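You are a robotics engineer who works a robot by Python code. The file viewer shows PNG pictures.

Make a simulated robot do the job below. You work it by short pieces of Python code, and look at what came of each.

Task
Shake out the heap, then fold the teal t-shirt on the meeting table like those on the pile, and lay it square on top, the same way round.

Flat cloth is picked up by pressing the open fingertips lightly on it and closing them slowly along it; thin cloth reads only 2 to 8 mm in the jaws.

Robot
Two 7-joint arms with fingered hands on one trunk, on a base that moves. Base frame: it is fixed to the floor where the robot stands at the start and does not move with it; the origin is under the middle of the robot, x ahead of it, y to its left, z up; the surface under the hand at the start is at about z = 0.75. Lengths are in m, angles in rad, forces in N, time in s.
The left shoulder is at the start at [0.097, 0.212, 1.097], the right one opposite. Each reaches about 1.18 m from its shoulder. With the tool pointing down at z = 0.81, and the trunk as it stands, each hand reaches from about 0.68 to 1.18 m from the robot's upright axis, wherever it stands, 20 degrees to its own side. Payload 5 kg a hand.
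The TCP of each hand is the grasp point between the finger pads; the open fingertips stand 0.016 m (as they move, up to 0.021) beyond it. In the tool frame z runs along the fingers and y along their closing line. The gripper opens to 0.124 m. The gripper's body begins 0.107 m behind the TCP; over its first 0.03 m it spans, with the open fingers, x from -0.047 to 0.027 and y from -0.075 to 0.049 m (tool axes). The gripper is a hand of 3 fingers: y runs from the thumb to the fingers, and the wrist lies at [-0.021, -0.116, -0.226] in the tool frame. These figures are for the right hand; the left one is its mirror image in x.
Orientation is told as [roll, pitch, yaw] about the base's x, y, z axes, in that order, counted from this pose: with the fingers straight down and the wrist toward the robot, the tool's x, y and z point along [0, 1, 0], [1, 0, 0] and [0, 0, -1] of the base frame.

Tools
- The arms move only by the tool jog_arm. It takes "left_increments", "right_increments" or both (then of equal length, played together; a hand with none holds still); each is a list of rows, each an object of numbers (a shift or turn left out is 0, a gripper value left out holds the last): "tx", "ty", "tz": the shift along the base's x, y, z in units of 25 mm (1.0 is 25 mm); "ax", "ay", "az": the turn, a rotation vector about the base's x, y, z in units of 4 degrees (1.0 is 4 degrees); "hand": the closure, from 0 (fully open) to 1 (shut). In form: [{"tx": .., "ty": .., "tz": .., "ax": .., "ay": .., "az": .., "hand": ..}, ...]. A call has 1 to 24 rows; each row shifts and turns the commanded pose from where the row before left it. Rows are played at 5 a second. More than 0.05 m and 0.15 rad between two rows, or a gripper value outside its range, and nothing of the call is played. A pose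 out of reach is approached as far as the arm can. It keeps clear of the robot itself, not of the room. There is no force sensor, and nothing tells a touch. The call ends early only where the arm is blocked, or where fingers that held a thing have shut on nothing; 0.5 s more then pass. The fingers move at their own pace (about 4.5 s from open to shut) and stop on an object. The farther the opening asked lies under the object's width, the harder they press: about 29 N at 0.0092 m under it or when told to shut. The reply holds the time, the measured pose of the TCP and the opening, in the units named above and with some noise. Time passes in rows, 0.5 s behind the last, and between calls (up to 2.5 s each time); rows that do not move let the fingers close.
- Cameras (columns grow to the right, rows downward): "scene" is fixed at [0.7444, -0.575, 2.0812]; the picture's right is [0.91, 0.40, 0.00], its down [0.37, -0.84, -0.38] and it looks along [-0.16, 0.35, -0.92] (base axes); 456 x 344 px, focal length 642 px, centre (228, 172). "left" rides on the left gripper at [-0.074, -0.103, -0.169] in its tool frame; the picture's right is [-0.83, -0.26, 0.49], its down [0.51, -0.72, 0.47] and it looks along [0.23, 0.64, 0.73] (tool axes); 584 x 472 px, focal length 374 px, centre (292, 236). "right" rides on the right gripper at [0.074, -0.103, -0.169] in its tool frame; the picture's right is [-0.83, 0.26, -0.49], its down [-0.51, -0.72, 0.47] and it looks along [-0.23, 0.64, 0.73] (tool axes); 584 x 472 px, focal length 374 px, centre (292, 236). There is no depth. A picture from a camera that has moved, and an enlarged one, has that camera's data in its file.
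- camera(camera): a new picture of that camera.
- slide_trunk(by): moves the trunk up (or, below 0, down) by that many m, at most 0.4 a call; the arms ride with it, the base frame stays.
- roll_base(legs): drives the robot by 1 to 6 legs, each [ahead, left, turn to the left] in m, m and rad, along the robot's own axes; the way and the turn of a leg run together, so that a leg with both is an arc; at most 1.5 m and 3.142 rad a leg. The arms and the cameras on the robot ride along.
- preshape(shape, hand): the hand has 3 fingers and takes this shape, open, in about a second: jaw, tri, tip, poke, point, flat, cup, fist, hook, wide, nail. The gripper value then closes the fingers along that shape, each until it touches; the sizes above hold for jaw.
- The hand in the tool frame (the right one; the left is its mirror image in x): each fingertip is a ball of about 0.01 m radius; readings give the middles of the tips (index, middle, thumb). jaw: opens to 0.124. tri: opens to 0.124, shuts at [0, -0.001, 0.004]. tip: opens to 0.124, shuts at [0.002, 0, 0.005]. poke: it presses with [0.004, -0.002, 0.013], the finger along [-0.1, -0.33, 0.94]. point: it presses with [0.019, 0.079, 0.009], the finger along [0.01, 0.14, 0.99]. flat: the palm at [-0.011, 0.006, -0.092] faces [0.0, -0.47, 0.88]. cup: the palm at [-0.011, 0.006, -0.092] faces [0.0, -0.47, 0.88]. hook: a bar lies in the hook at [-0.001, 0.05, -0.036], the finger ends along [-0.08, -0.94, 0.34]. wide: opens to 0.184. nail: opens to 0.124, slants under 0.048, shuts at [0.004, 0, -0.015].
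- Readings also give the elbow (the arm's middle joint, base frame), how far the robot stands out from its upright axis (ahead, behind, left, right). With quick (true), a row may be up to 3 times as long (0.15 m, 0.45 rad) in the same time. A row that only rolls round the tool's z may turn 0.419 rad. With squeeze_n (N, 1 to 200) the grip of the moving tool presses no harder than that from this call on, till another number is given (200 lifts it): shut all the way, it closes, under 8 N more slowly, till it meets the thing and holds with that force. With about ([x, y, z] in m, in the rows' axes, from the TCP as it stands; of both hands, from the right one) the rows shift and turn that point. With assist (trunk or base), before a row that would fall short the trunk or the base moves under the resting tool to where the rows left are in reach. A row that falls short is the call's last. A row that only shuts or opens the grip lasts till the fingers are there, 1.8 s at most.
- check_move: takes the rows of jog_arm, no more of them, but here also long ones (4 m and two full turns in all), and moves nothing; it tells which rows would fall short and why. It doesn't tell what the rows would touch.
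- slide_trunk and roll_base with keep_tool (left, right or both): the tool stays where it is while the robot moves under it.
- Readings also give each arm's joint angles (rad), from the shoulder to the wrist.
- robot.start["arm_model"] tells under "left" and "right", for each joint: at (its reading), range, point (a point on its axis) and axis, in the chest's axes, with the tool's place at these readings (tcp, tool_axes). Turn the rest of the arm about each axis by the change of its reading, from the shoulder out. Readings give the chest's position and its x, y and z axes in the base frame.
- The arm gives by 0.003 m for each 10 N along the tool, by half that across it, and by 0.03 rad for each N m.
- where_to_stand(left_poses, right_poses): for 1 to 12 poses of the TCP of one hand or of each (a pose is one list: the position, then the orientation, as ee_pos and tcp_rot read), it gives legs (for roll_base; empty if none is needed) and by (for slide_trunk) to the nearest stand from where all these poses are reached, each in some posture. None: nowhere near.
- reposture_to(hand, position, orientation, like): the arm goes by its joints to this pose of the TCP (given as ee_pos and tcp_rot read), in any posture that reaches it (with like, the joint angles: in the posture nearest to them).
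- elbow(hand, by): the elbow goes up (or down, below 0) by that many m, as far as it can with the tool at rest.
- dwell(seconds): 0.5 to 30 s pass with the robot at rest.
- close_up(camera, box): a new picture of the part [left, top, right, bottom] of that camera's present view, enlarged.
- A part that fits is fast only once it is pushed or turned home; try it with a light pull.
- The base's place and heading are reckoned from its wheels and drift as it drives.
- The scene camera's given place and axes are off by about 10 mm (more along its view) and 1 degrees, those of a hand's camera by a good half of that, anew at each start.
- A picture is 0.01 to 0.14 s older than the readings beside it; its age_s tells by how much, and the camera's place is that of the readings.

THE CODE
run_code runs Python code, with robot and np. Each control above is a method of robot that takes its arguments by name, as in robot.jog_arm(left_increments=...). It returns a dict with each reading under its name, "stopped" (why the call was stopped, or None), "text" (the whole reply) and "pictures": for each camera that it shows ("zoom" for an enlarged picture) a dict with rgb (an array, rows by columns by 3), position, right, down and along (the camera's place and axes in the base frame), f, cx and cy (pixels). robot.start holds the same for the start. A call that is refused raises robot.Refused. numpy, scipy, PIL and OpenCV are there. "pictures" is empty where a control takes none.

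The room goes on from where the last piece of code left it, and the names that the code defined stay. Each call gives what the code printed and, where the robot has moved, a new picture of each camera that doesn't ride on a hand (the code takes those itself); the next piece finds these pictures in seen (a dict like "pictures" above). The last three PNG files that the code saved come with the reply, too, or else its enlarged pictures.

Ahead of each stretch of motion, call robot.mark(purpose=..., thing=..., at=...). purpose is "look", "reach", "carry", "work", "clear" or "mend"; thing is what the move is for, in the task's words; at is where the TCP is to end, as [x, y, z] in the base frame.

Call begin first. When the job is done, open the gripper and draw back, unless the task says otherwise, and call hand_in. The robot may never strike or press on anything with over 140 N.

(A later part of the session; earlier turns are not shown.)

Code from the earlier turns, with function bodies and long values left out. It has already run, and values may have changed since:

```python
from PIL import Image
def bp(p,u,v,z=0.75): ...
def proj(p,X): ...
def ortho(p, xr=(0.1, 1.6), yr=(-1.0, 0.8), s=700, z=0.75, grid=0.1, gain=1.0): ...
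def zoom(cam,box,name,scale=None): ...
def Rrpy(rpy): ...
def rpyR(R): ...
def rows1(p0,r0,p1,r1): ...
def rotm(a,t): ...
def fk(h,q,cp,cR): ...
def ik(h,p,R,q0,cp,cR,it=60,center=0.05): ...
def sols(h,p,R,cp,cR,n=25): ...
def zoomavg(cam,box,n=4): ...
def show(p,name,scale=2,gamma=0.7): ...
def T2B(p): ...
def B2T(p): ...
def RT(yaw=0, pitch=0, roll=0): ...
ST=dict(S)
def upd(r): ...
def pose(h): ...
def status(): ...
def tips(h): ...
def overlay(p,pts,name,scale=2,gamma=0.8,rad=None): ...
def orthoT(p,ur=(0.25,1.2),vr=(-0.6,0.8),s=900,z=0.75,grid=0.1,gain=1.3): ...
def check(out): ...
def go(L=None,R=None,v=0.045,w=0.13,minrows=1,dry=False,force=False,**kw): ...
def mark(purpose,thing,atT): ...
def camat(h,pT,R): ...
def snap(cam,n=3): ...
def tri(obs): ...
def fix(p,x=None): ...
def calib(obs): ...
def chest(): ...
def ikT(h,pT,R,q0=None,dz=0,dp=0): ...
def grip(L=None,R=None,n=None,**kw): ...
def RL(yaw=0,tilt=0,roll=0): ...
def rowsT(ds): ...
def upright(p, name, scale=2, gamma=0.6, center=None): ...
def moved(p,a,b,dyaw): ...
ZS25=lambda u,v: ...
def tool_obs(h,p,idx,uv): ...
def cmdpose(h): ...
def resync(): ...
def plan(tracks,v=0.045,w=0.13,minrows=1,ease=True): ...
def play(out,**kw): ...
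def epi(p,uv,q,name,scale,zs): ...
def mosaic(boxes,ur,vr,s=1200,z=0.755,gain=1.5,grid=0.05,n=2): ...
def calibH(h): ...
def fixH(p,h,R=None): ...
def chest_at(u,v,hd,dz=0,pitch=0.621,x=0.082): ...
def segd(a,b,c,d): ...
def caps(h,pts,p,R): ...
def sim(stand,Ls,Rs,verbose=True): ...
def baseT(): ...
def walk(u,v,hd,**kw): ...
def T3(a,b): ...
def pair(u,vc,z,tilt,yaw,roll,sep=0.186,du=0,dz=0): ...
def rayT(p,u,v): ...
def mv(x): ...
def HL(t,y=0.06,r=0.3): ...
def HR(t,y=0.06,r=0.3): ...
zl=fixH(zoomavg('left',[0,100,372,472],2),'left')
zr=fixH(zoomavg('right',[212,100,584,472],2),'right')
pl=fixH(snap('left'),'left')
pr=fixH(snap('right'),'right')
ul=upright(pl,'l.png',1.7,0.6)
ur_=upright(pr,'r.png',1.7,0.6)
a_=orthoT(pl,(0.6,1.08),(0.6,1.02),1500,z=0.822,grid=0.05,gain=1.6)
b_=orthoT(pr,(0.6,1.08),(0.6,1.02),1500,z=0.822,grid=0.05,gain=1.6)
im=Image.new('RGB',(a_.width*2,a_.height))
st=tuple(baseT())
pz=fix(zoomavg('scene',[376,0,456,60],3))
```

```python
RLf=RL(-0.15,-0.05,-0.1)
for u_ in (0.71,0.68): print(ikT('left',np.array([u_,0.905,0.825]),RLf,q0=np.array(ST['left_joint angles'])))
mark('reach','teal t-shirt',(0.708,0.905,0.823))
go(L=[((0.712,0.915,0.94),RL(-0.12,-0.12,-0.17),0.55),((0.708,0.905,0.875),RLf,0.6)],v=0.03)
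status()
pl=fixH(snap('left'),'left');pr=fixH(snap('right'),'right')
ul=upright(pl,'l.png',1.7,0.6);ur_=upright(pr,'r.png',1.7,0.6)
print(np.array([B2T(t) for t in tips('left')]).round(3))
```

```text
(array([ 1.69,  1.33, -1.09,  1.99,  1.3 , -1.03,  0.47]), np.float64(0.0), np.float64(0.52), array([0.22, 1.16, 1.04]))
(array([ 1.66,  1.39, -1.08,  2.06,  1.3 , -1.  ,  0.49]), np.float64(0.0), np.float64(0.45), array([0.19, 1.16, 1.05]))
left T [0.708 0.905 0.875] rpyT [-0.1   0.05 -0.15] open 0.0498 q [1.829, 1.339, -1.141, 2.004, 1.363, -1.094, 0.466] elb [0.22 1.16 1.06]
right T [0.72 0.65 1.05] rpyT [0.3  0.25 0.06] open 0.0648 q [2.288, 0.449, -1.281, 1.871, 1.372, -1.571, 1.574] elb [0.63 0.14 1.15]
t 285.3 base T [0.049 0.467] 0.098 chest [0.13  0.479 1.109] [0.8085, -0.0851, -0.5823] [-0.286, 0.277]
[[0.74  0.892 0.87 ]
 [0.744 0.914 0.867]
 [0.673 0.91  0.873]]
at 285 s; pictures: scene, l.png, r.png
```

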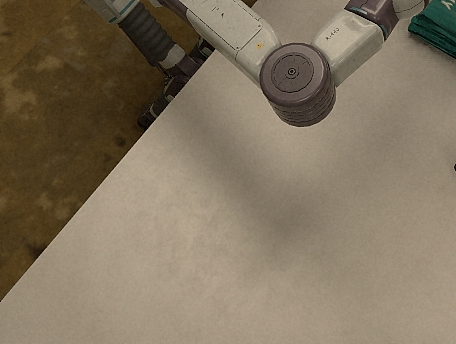

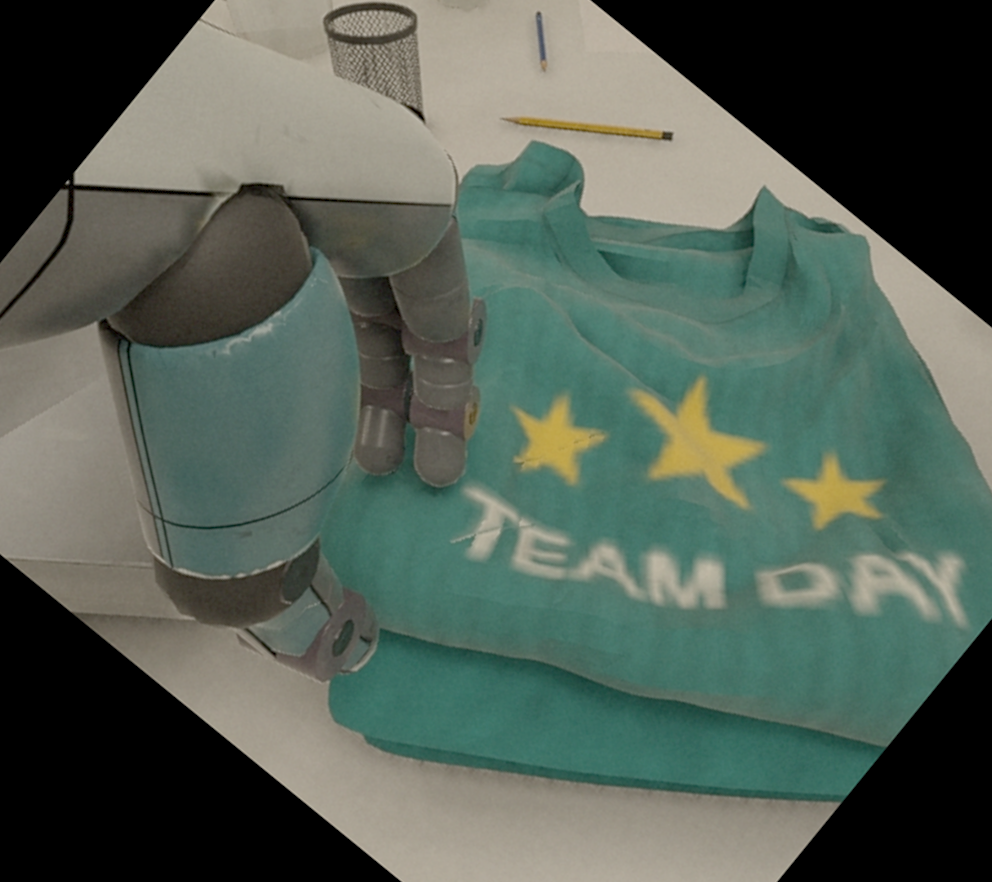

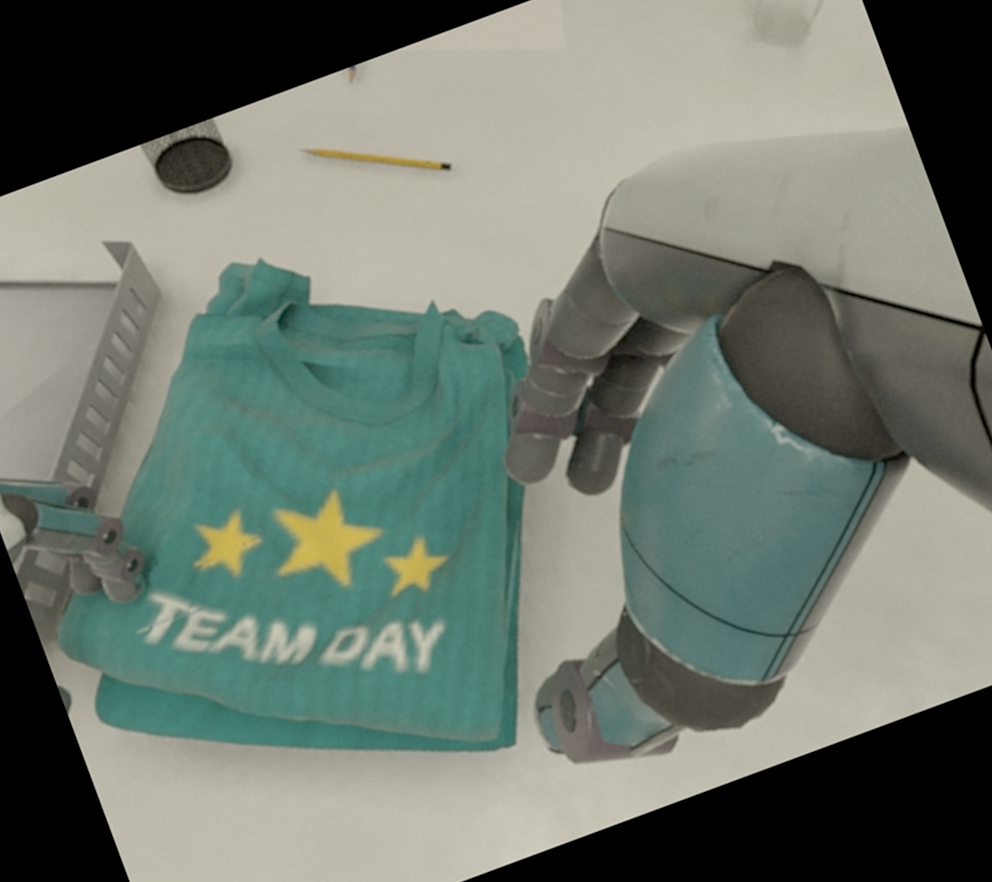

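```python
RLf=RL(-0.15,0.05,-0.1)
go(L=[((0.708,0.905,0.823),RLf,0.6)],v=0.015)
go(L=[((0.718,0.903,0.821),RLf,1.0)],v=0.012,minrows=10)
play({'left':[dict(hand=1.0)]})
status()
pl=fixH(snap('left'),'left');pr=fixH(snap('right'),'right')
ul=upright(pl,'l.png',1.7,0.6);ur_=upright(pr,'r.png',1.7,0.6)
```

```text
left T [0.717 0.903 0.822] rpyT [-0.1  -0.05 -0.15] open 0.0 q [1.775, 1.37, -1.236, 2.023, 1.243, -0.867, 0.506] elb [0.2  1.16 1.06]
right T [0.72 0.65 1.05] rpyT [0.3  0.25 0.06] open 0.0648 q [2.288, 0.449, -1.281, 1.871, 1.372, -1.571, 1.574] elb [0.63 0.14 1.15]
t 290.4 base T [0.049 0.467] 0.098 chest [0.13  0.479 1.108] [0.8083, -0.0851, -0.5827] [-0.286, 0.277]
at 290 s; pictures: scene, l.png, r.png
```

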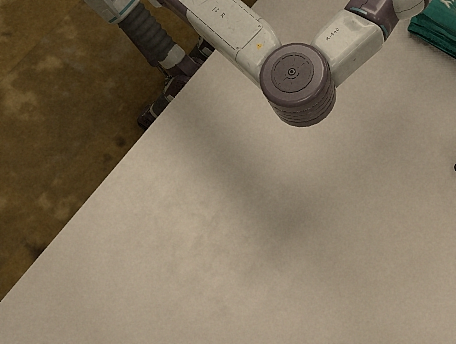

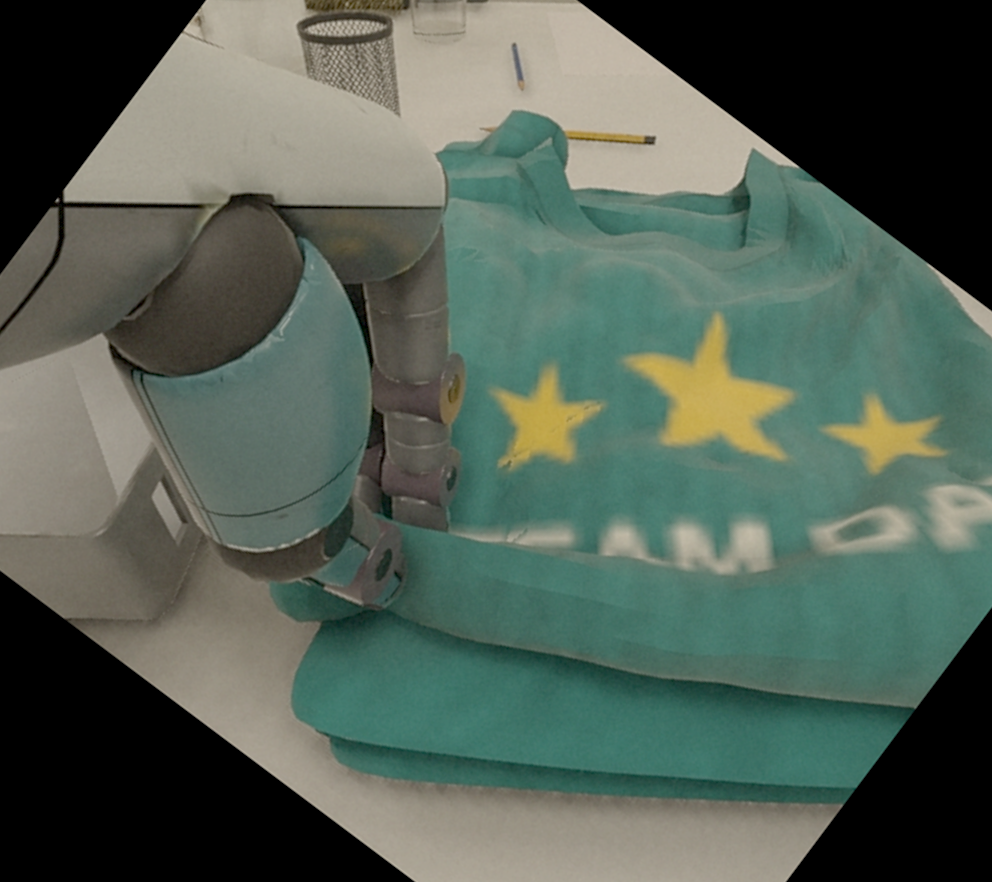

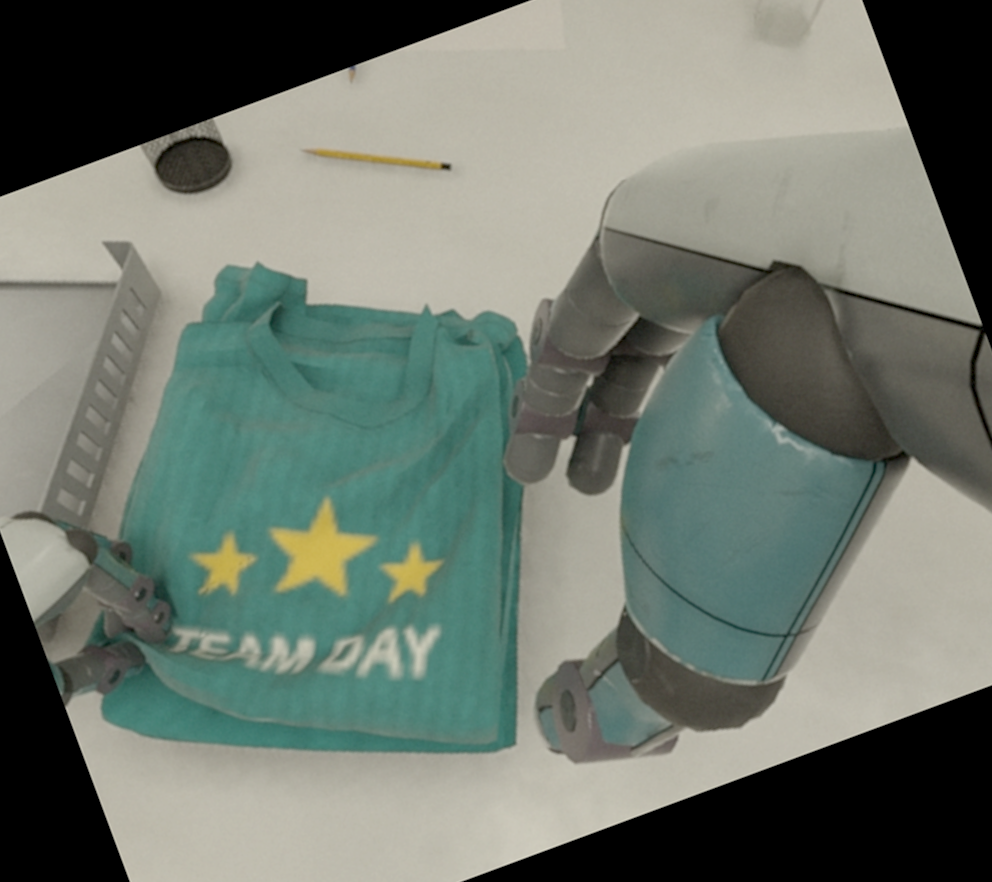

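```python
def both(name='m.png',z=0.825,ur=(0.6,1.08)):
    a_=orthoT(pl,ur,(0.6,1.02),1500,z=z,grid=0.05,gain=1.6);b_=orthoT(pr,ur,(0.6,1.02),1500,z=z,grid=0.05,gain=1.6)
    im=Image.new('RGB',(a_.width*2,a_.height));im.paste(a_,(0,0));im.paste(b_,(a_.width,0));im.save(name)
mark('work','teal t-shirt',(0.692,0.897,0.826))
go(L=[((0.692,0.897,0.826),RLf,1.0)],v=0.007)
status()
pl=fixH(snap('left'),'left');pr=fixH(snap('right'),'right')
ul=upright(pl,'l.png',1.7,0.6);ur_=upright(pr,'r.png',1.7,0.6);both()
```

```text
left T [0.691 0.897 0.827] rpyT [-0.1  -0.05 -0.15] open 0.0 q [1.763, 1.415, -1.225, 2.093, 1.227, -0.866, 0.543] elb [0.18 1.17 1.06]
right T [0.72 0.65 1.05] rpyT [0.3  0.25 0.06] open 0.0648 q [2.288, 0.449, -1.281, 1.871, 1.372, -1.571, 1.574] elb [0.63 0.14 1.15]
t 291.6 base T [0.049 0.467] 0.098 chest [0.13  0.479 1.108] [0.8083, -0.0851, -0.5826] [-0.286, 0.277]
at 294 s; pictures: scene, l.png, r.png, m.png
```

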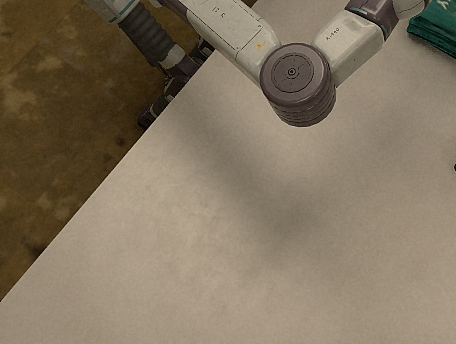

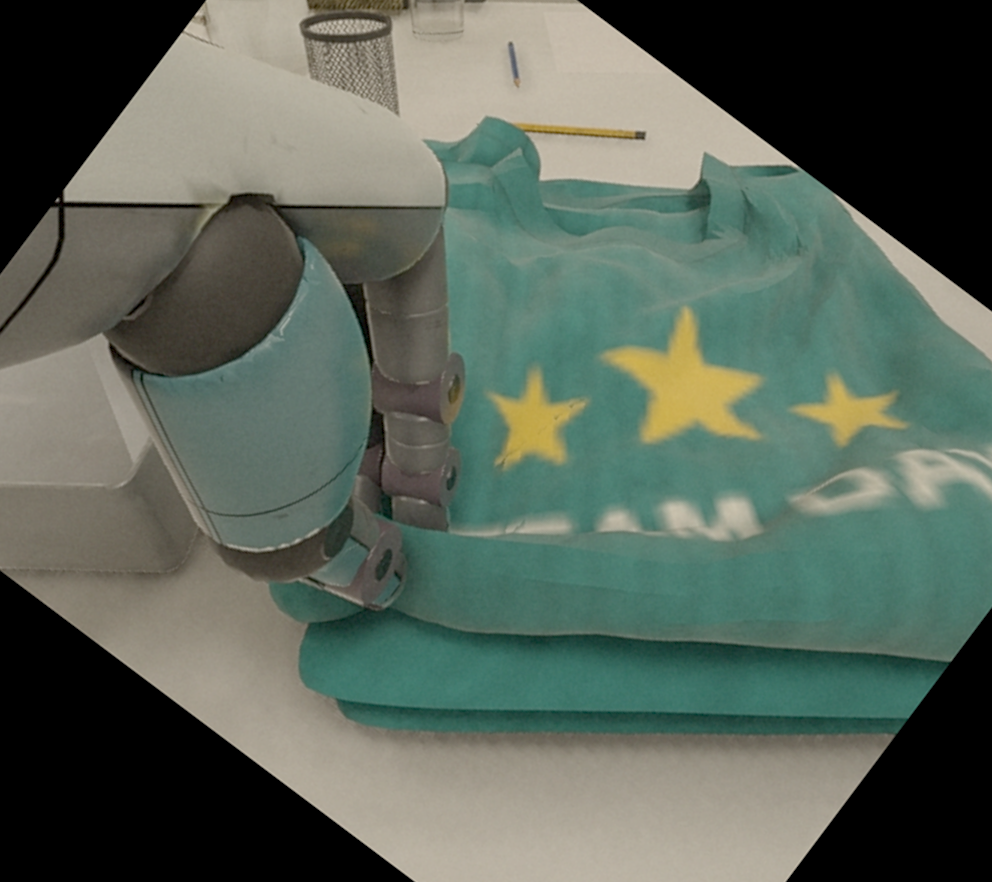

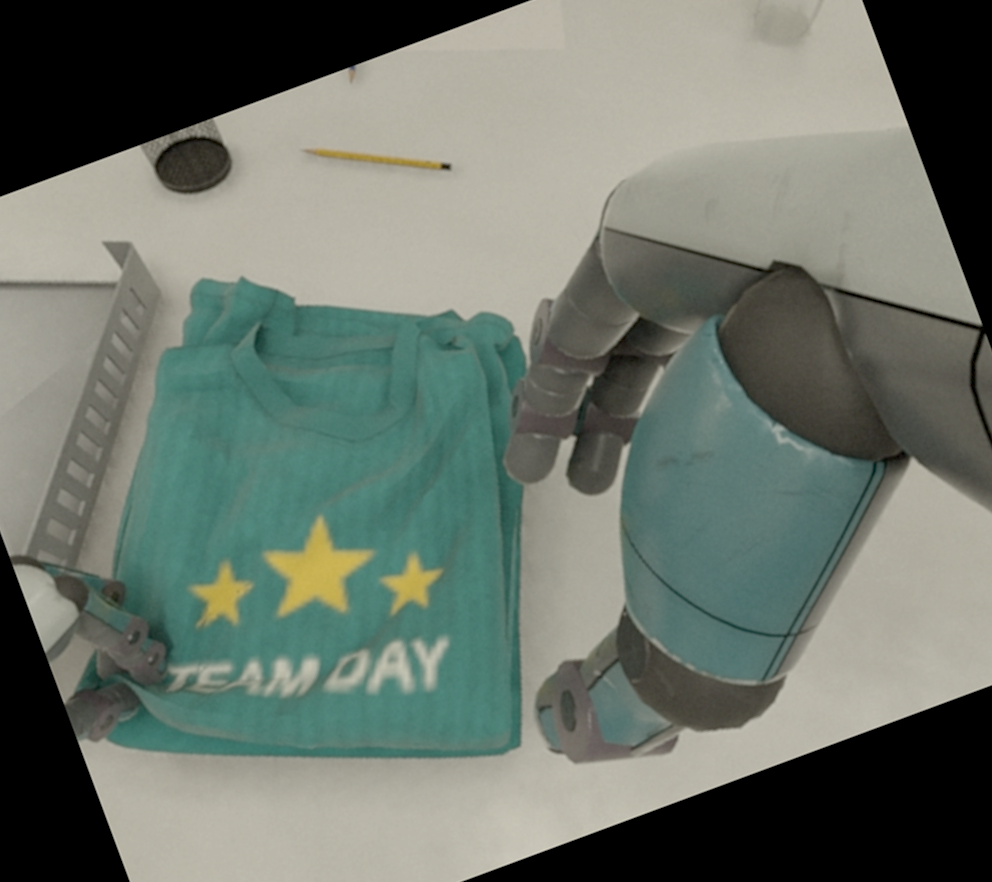

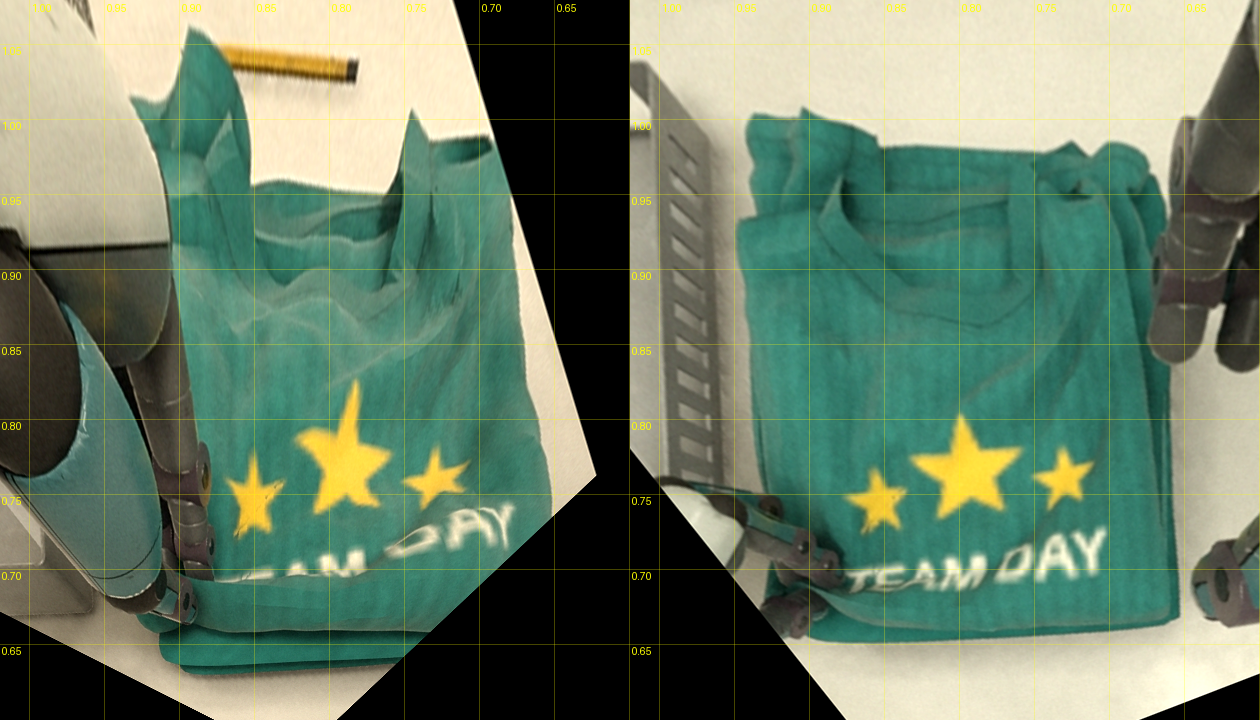

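```python
mark('clear','teal t-shirt',(0.69,0.897,0.9))
go(L=[((0.684,0.897,0.829),RLf,0.68)],v=0.012,minrows=8)
go(L=[((0.684,0.899,0.88),RLf,0.66),((0.72,0.915,0.96),RL(-0.1,-0.15,-0.2),0.66),((0.78,0.93,1.0),HL(-0.3),0.66)],v=0.025)
status()
pl=fixH(snap('left'),'left');pr=fixH(snap('right'),'right')
ul=upright(pl,'l.png',1.7,0.6);ur_=upright(pr,'r.png',1.7,0.6);both()
```

```text
left T [0.779 0.93  1.   ] rpyT [-0.3   0.3  -0.06] open 0.0415 q [2.058, 1.089, -1.084, 1.555, 1.63, -1.52, 0.438] elb [0.33 1.12 1.08]
right T [0.72 0.65 1.05] rpyT [0.3  0.25 0.06] open 0.0648 q [2.29, 0.449, -1.281, 1.871, 1.372, -1.571, 1.574] elb [0.63 0.14 1.15]
t 299.4 base T [0.049 0.467] 0.098 chest [0.13  0.479 1.108] [0.808, -0.085, -0.5831] [-0.286, 0.277]
at 299 s; pictures: scene, l.png, r.png, m.png
```

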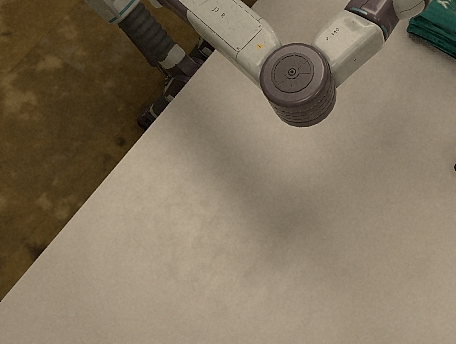

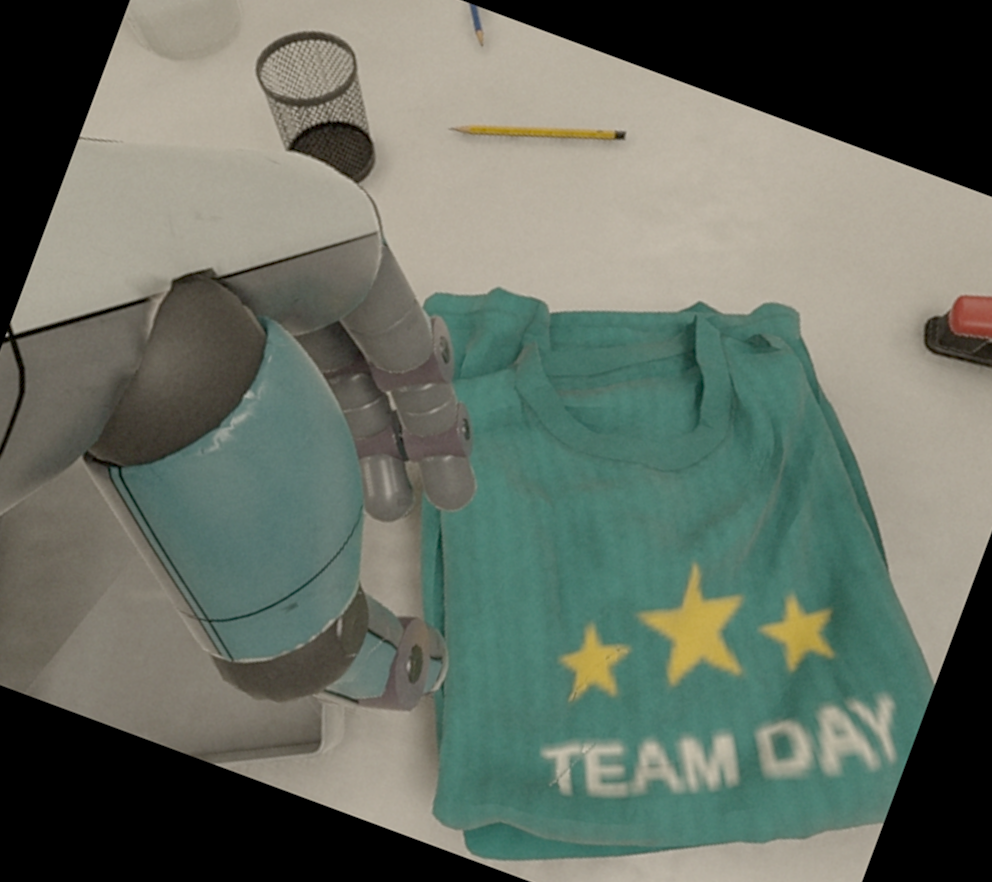

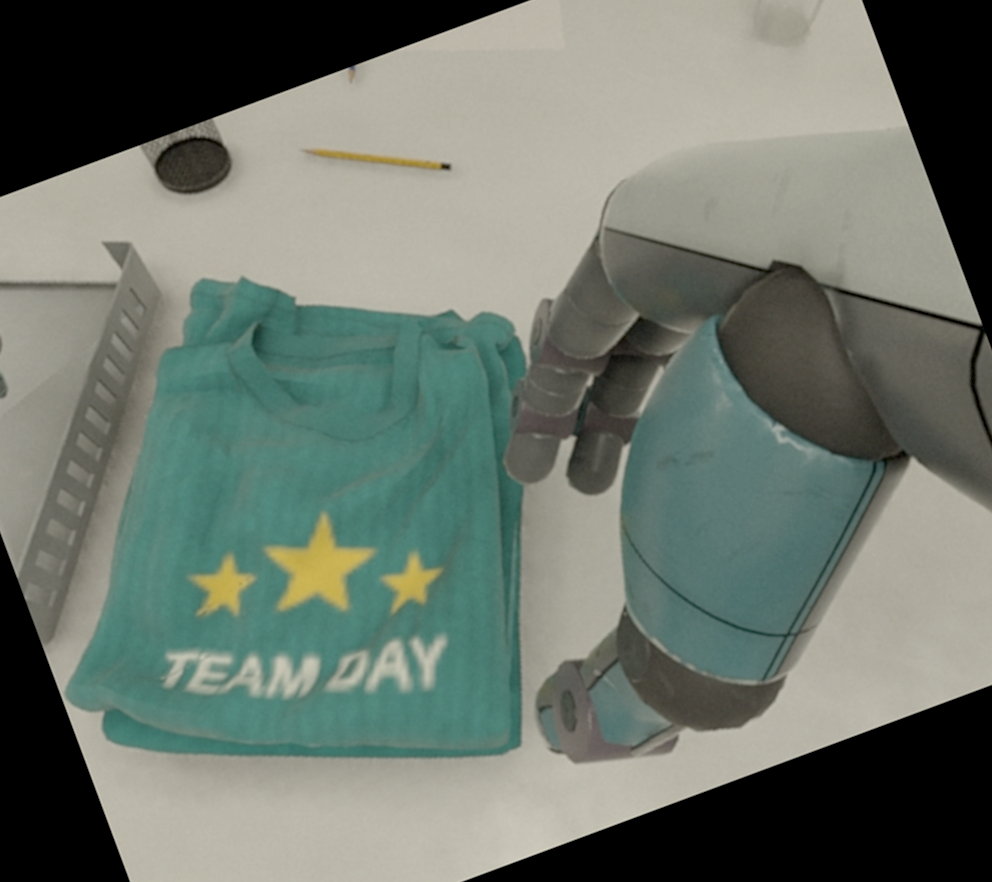

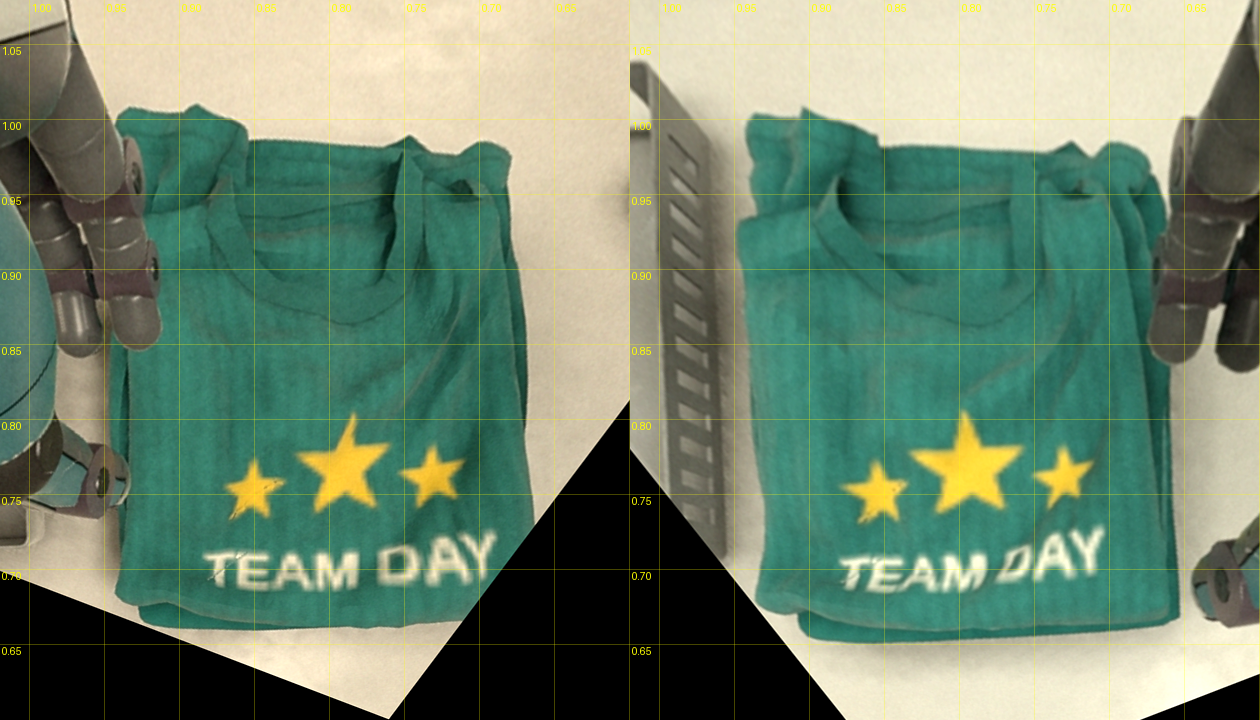

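```python
zl=fixH(zoomavg('left',[170,90,470,330],3),'left');zr=fixH(zoomavg('right',[100,90,400,330],3),'right')
Zl=upright(zl,'l.png',1.7,0.55);Zr=upright(zr,'r.png',1.7,0.55)
for nm,a,b in [('hem L far corner',(432,295),(198,280)),('hem L tip',(499,288),(243,277)),('neck L',(530,338),(257,320)),('L neck seam',(516,368),(228,346)),('neck R',(697,317),(420,320)),('R dent',(765,346),(458,345)),('hem R',(778,303),(490,311)),('T',(543,747),(167,651)),('Y',(893,698),(443,636)),('star',(695,562),(324,511))]:
    print(nm,tri([(ul,a),(ur_,b)]))
```

```text
hem L far corner (array([0.999, 0.936, 0.833]), [0.002, 0.002])
hem L tip (array([0.989, 0.89 , 0.85 ]), [0.0015, 0.0015])
neck L (array([0.953, 0.872, 0.845]), [0.0015, 0.0015])
L neck seam (array([0.924, 0.884, 0.854]), [0.0033, 0.0033])
neck R (array([0.977, 0.751, 0.823]), [0.0012, 0.0012])
R dent (array([0.943, 0.716, 0.838]), [0.0001, 0.0001])
hem R (array([0.983, 0.694, 0.829]), [0.0004, 0.0004])
T (array([0.71 , 0.883, 0.818]), [0.0014, 0.0014])
Y (array([0.725, 0.704, 0.852]), [0.0, 0.0])
star (array([0.801, 0.791, 0.847]), [0.0006, 0.0006])
at 299 s; pictures: l.png, r.png
```

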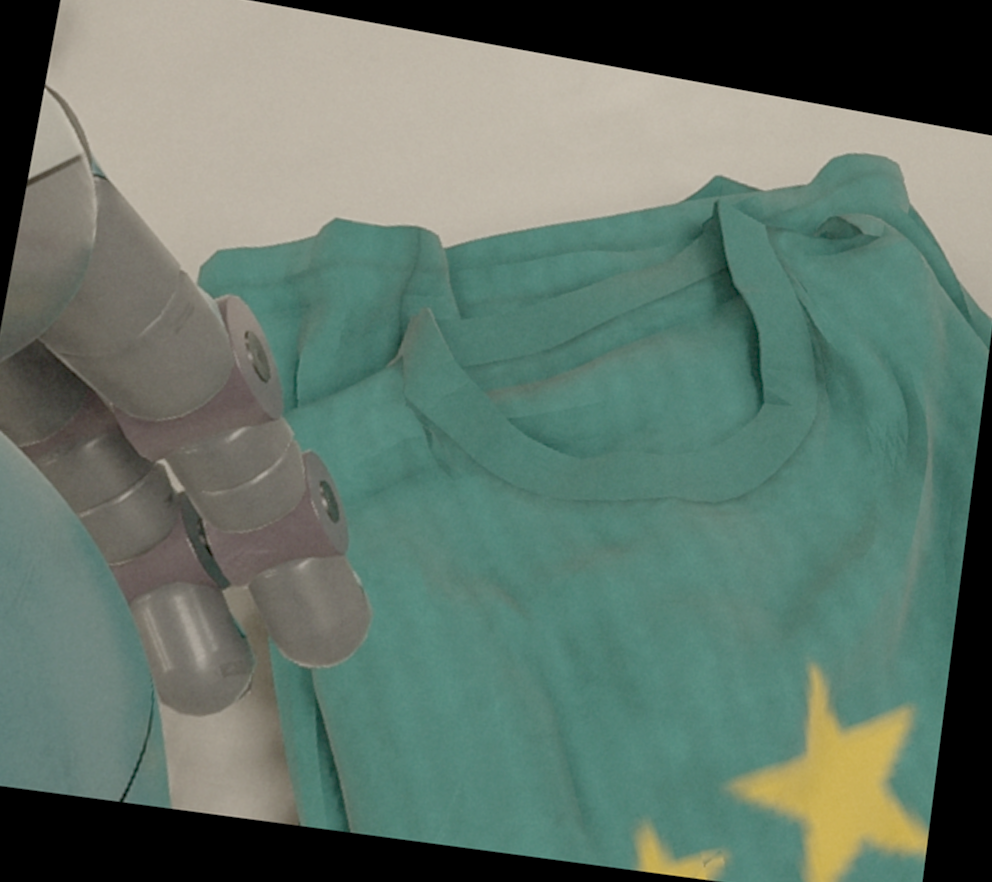

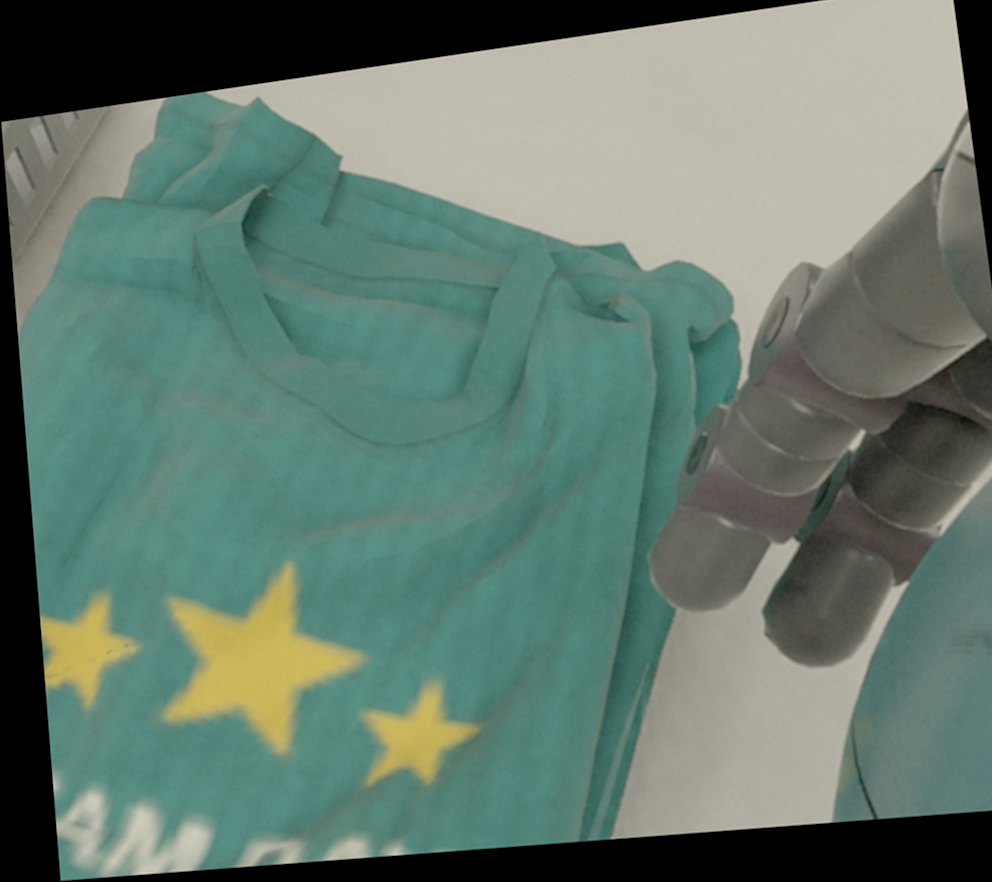

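```python
SL=RL(-0.1,-0.35,-0.2);SR=RL(0.1,-0.35,0.2)
print(sim(st,[((0.919,0.91,0.844),SL),((0.975,0.908,0.85),RL(-0.1,-0.45,-0.2)),((1.0,0.908,0.86),SL)],[((0.941,0.722,0.837),SR),((0.98,0.705,0.845),RL(0.1,-0.45,0.2)),((1.0,0.705,0.86),SR)]))
mark('reach','teal t-shirt',(0.919,0.91,0.844))
go(L=[((0.88,0.917,0.95),RL(-0.08,-0.33,-0.24),0.64),((0.92,0.91,0.885),SL,0.64)],
   R=[((0.88,0.70,0.96),RL(0.08,-0.32,0.24),0.6),((0.942,0.72,0.88),SR,0.64)],v=0.03)
status()
pl=fixH(snap('left'),'left');pr=fixH(snap('right'),'right')
ul=upright(pl,'l.png',1.7,0.6);ur_=upright(pr,'r.png',1.7,0.6)
for h in ['left','right']: print(h,np.array([B2T(t) for t in tips(h)]).round(3))
```

```text
l err0.000 mg0.62 q4 1.11 elb[0.45 1.03 1.04] r err0.000 mg0.49 q4 1.01 elb[0.64 0.3  1.04] clear 0.07 lamp 0.63
 l err0.000 mg0.52 q4 0.67 elb[0.53 0.94 1.06] r err0.000 mg0.39 q4 0.68 elb[0.64 0.35 1.06] clear 0.08 lamp 0.67
 l err0.000 mg0.59 q4 0.65 elb[0.53 0.94 1.06] r err0.000 mg0.40 q4 0.72 elb[0.64 0.35 1.06] clear 0.08 lamp 0.67
(np.float64(0.39), np.float64(0.07), np.float64(0.629))
left T [0.919 0.909 0.885] rpyT [-0.2   0.34 -0.1 ] open 0.0442 q [2.04, 0.77, -1.203, 1.119, 1.482, -1.433, 0.208] elb [0.46 1.04 1.05]
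right T [0.941 0.72  0.88 ] rpyT [0.2  0.35 0.1 ] open 0.0455 q [2.142, 0.108, -1.401, 1.019, 1.306, -1.367, 1.0] elb [0.65 0.3  1.08]
t 302.2 base T [0.049 0.467] 0.098 chest [0.13  0.479 1.109] [0.8084, -0.0851, -0.5825] [-0.286, 0.277]
left [[0.947 0.897 0.872]
 [0.948 0.923 0.866]
 [0.887 0.913 0.893]]
right [[0.969 0.733 0.865]
 [0.969 0.708 0.862]
 [0.909 0.717 0.889]]
at 302 s; pictures: scene, l.png, r.png
```

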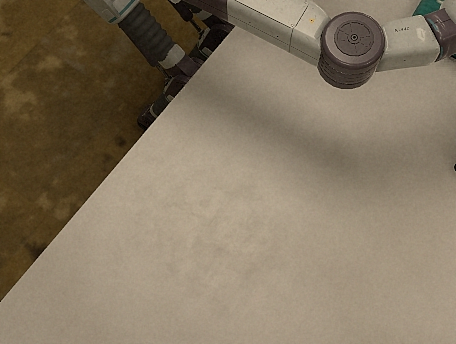

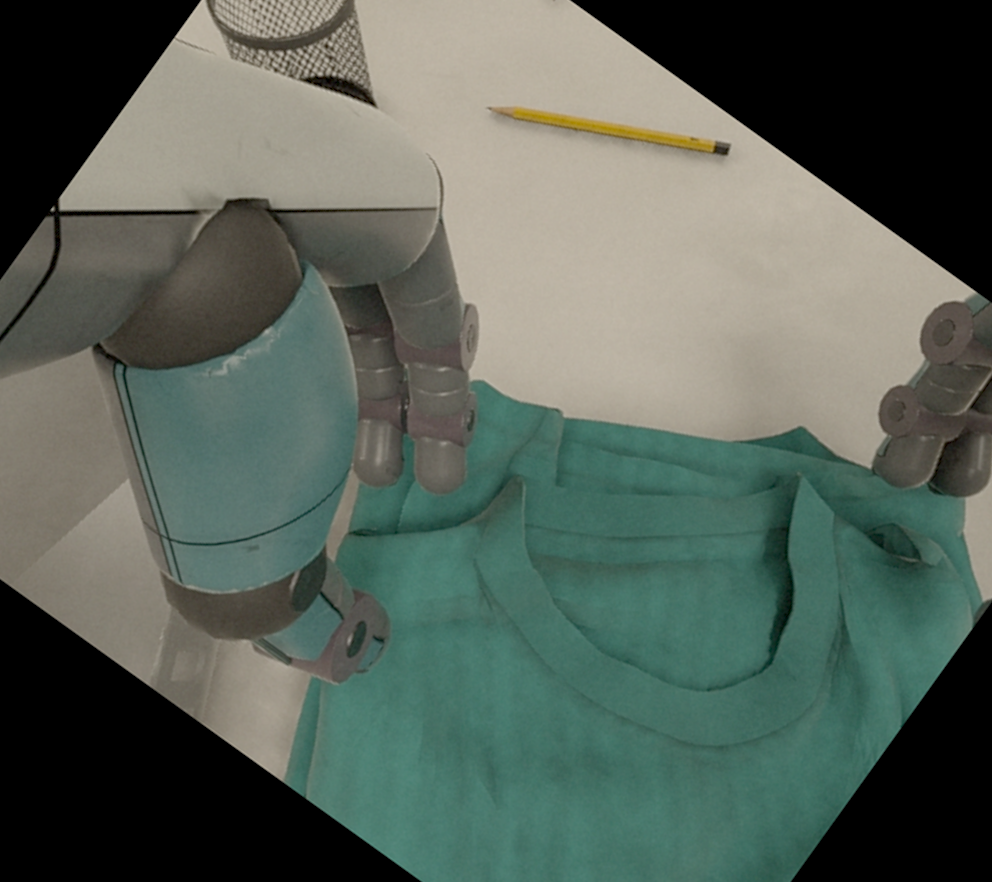

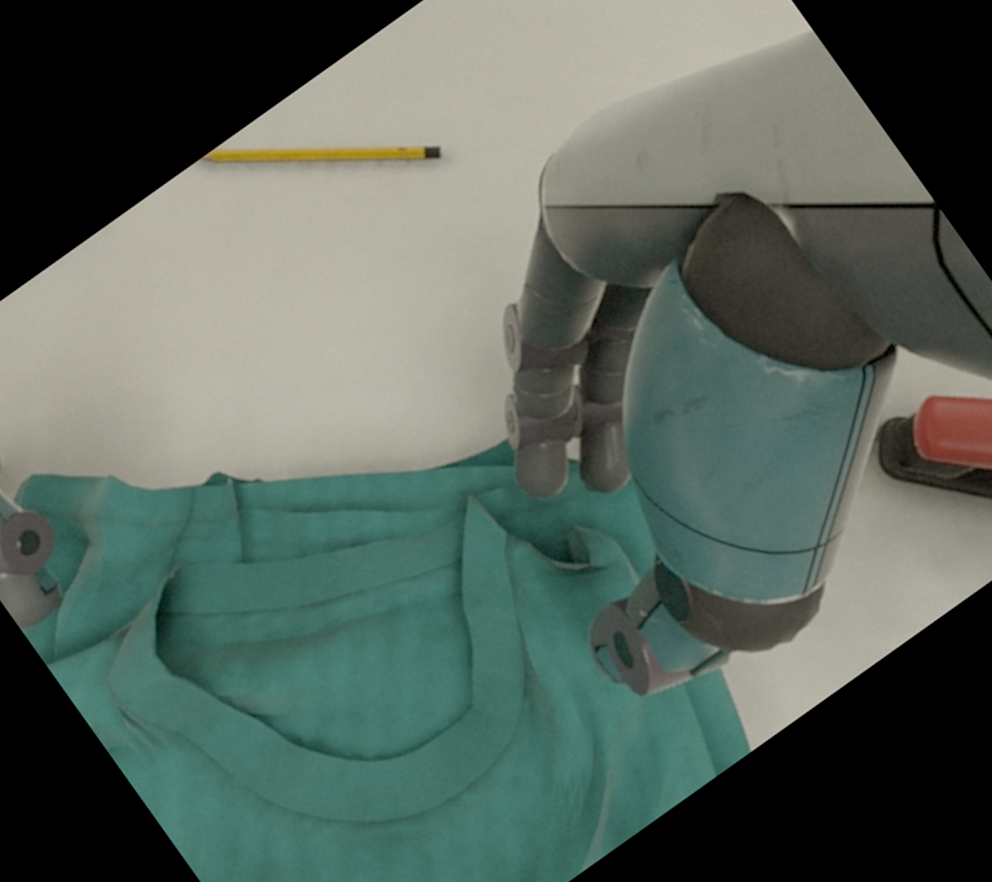

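```python
for nm,a,b in [('neck L',(520,478),(172,574)),('L neck seam',(478,528),(118,633)),('L hem crease end',(398,533),(56,657)),('neck R',(801,476),(472,495)),('R neck seam',(833,513),(505,531)),('R dent',(920,561),(588,566)),('R dent top',(893,526),(577,528)),('hem flap',(562,412),(232,478)),('hem flap/collar',(556,482),(241,561)),('hem ridge',(482,381),(108,476))]:
    print(nm,tri([(ul,a),(ur_,b)]))
print([B2T(bp(ul,*uv,z)).round(3) for uv in [(430,532),(350,535)] for z in (0.83,0.845)])
```

```text
neck L (array([0.955, 0.869, 0.844]), [0.0005, 0.0005])
L neck seam (array([0.933, 0.883, 0.849]), [0.0014, 0.0014])
L hem crease end (array([0.931, 0.917, 0.829]), [0.0003, 0.0003])
neck R (array([0.971, 0.757, 0.843]), [0.0014, 0.0014])
R neck seam (array([0.955, 0.746, 0.844]), [0.0009, 0.0009])
R dent (array([0.939, 0.719, 0.851]), [0.0007, 0.0007])
R dent top (array([0.956, 0.718, 0.836]), [0.0008, 0.0008])
hem flap (array([0.993, 0.854, 0.829]), [0.0008, 0.0008])
hem flap/collar (array([0.962, 0.853, 0.82 ]), [0.0007, 0.0007])
hem ridge (array([0.99 , 0.889, 0.856]), [0.0, 0.0])
[array([0.932, 0.903, 0.83 ]), array([0.929, 0.901, 0.845]), array([0.927, 0.936, 0.83 ]), array([0.924, 0.932, 0.845])]
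at 302 s; pictures: none, as the robot has not moved
```

```python
go(L=[((0.918,0.908,0.842),SL,0.64)],R=[((0.943,0.724,0.84),SR,0.64)],v=0.015)
go(L=[((0.923,0.908,0.832),SL,1.0)],R=[((0.946,0.724,0.83),SR,1.0)],v=0.012,minrows=9)
play({'left':[dict(hand=1.0)],'right':[dict(hand=1.0)]})
status()
pl=fixH(snap('left'),'left');pr=fixH(snap('right'),'right')
ul=upright(pl,'l.png',1.7,0.6);ur_=upright(pr,'r.png',1.7,0.6)
```

```text
left T [0.921 0.908 0.832] rpyT [-0.2   0.34 -0.1 ] open 0.006 q [1.972, 0.764, -1.197, 1.114, 1.461, -1.372, 0.195] elb [0.46 1.03 1.03]
right T [0.946 0.723 0.83 ] rpyT [0.2  0.35 0.1 ] open 0.0085 q [2.094, 0.096, -1.433, 0.99, 1.286, -1.306, 0.993] elb [0.64 0.31 1.05]
t 307.8 base T [0.049 0.467] 0.098 chest [0.13  0.479 1.109] [0.8084, -0.0851, -0.5824] [-0.286, 0.277]
at 310 s; pictures: scene, l.png, r.png
```

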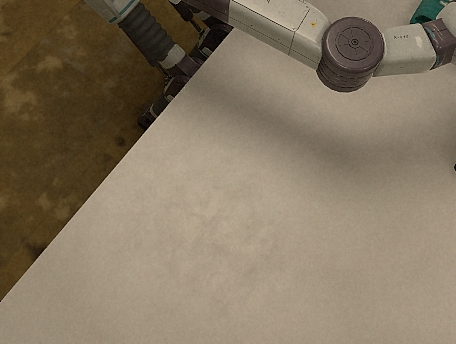

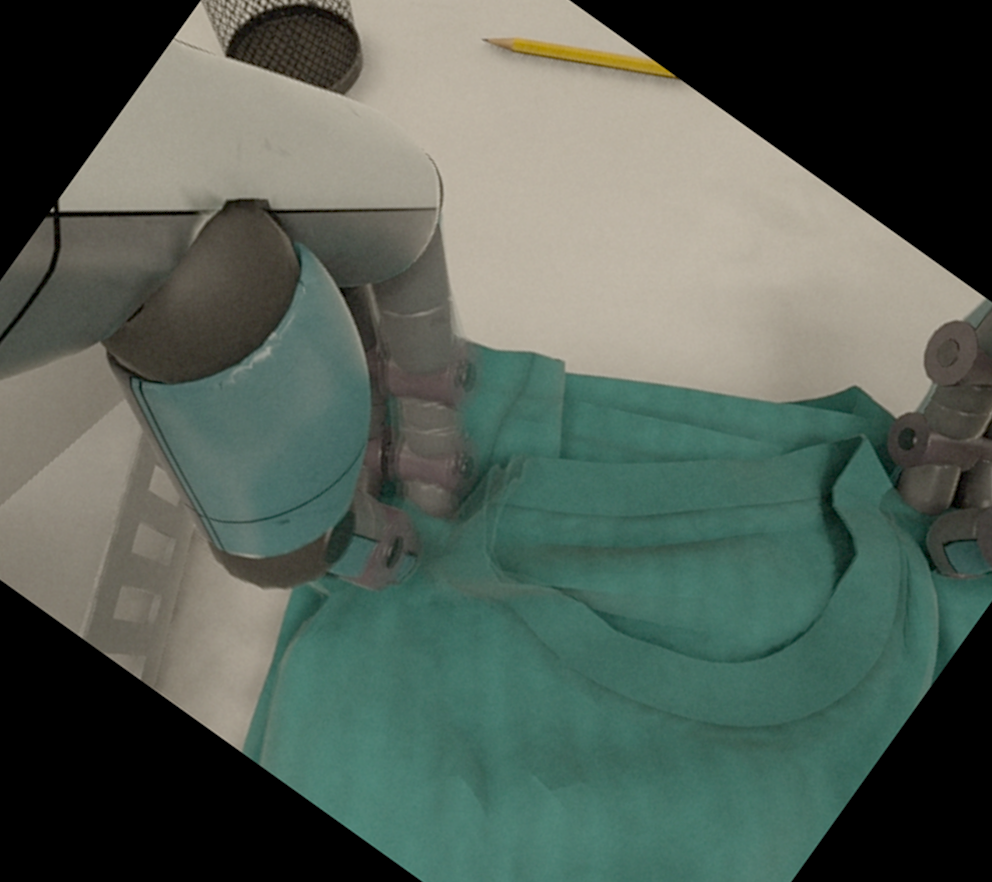

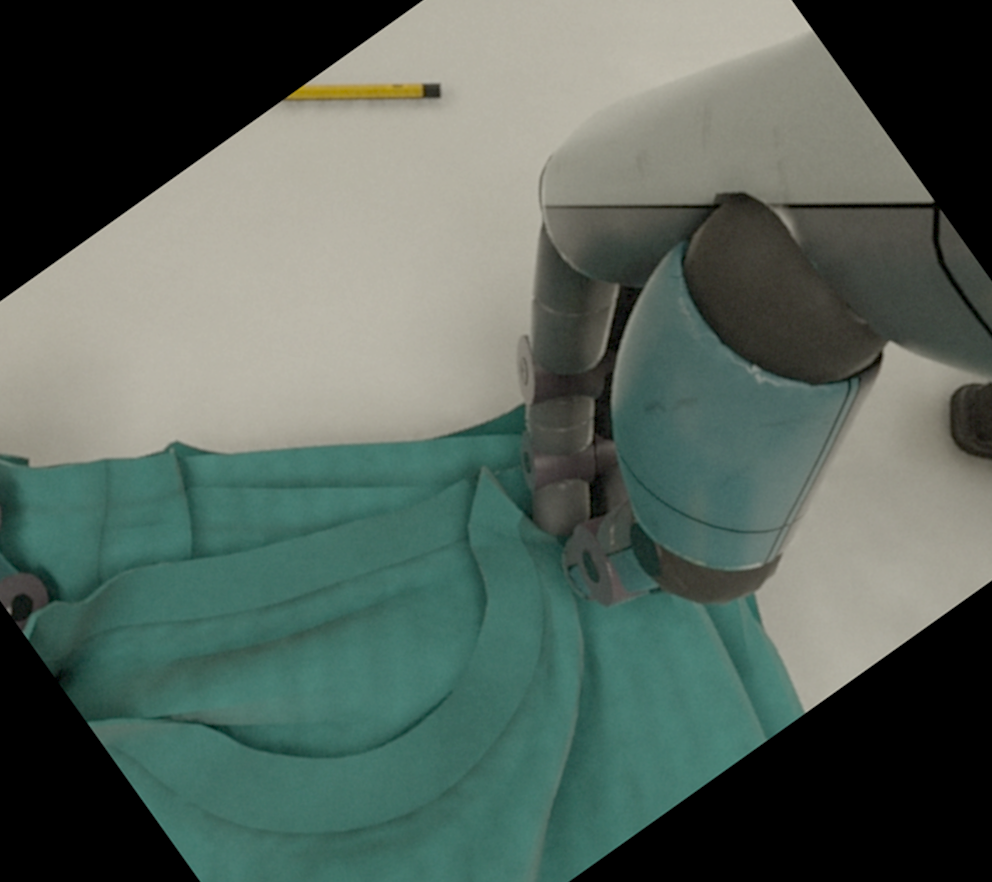

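```python
mark('work','teal t-shirt',(0.966,0.906,0.85))
go(L=[((0.932,0.908,0.855),SL,1.0)],R=[((0.951,0.72,0.852),SR,1.0)],v=0.008)
status()
pl=fixH(snap('left'),'left');pr=fixH(snap('right'),'right')
ul=upright(pl,'l.png',1.7,0.6);ur_=upright(pr,'r.png',1.7,0.6)
```

```text
left T [0.931 0.907 0.856] rpyT [-0.2   0.34 -0.1 ] open 0.0045 q [2.004, 0.738, -1.187, 1.072, 1.459, -1.405, 0.182] elb [0.47 1.02 1.04]
right T [0.95  0.719 0.852] rpyT [0.2  0.35 0.1 ] open 0.0085 q [2.114, 0.096, -1.412, 0.981, 1.295, -1.332, 0.977] elb [0.64 0.31 1.07]
t 312.4 base T [0.049 0.467] 0.098 chest [0.13  0.479 1.109] [0.8083, -0.0852, -0.5825] [-0.286, 0.277]
at 315 s; pictures: scene, l.png, r.png
```

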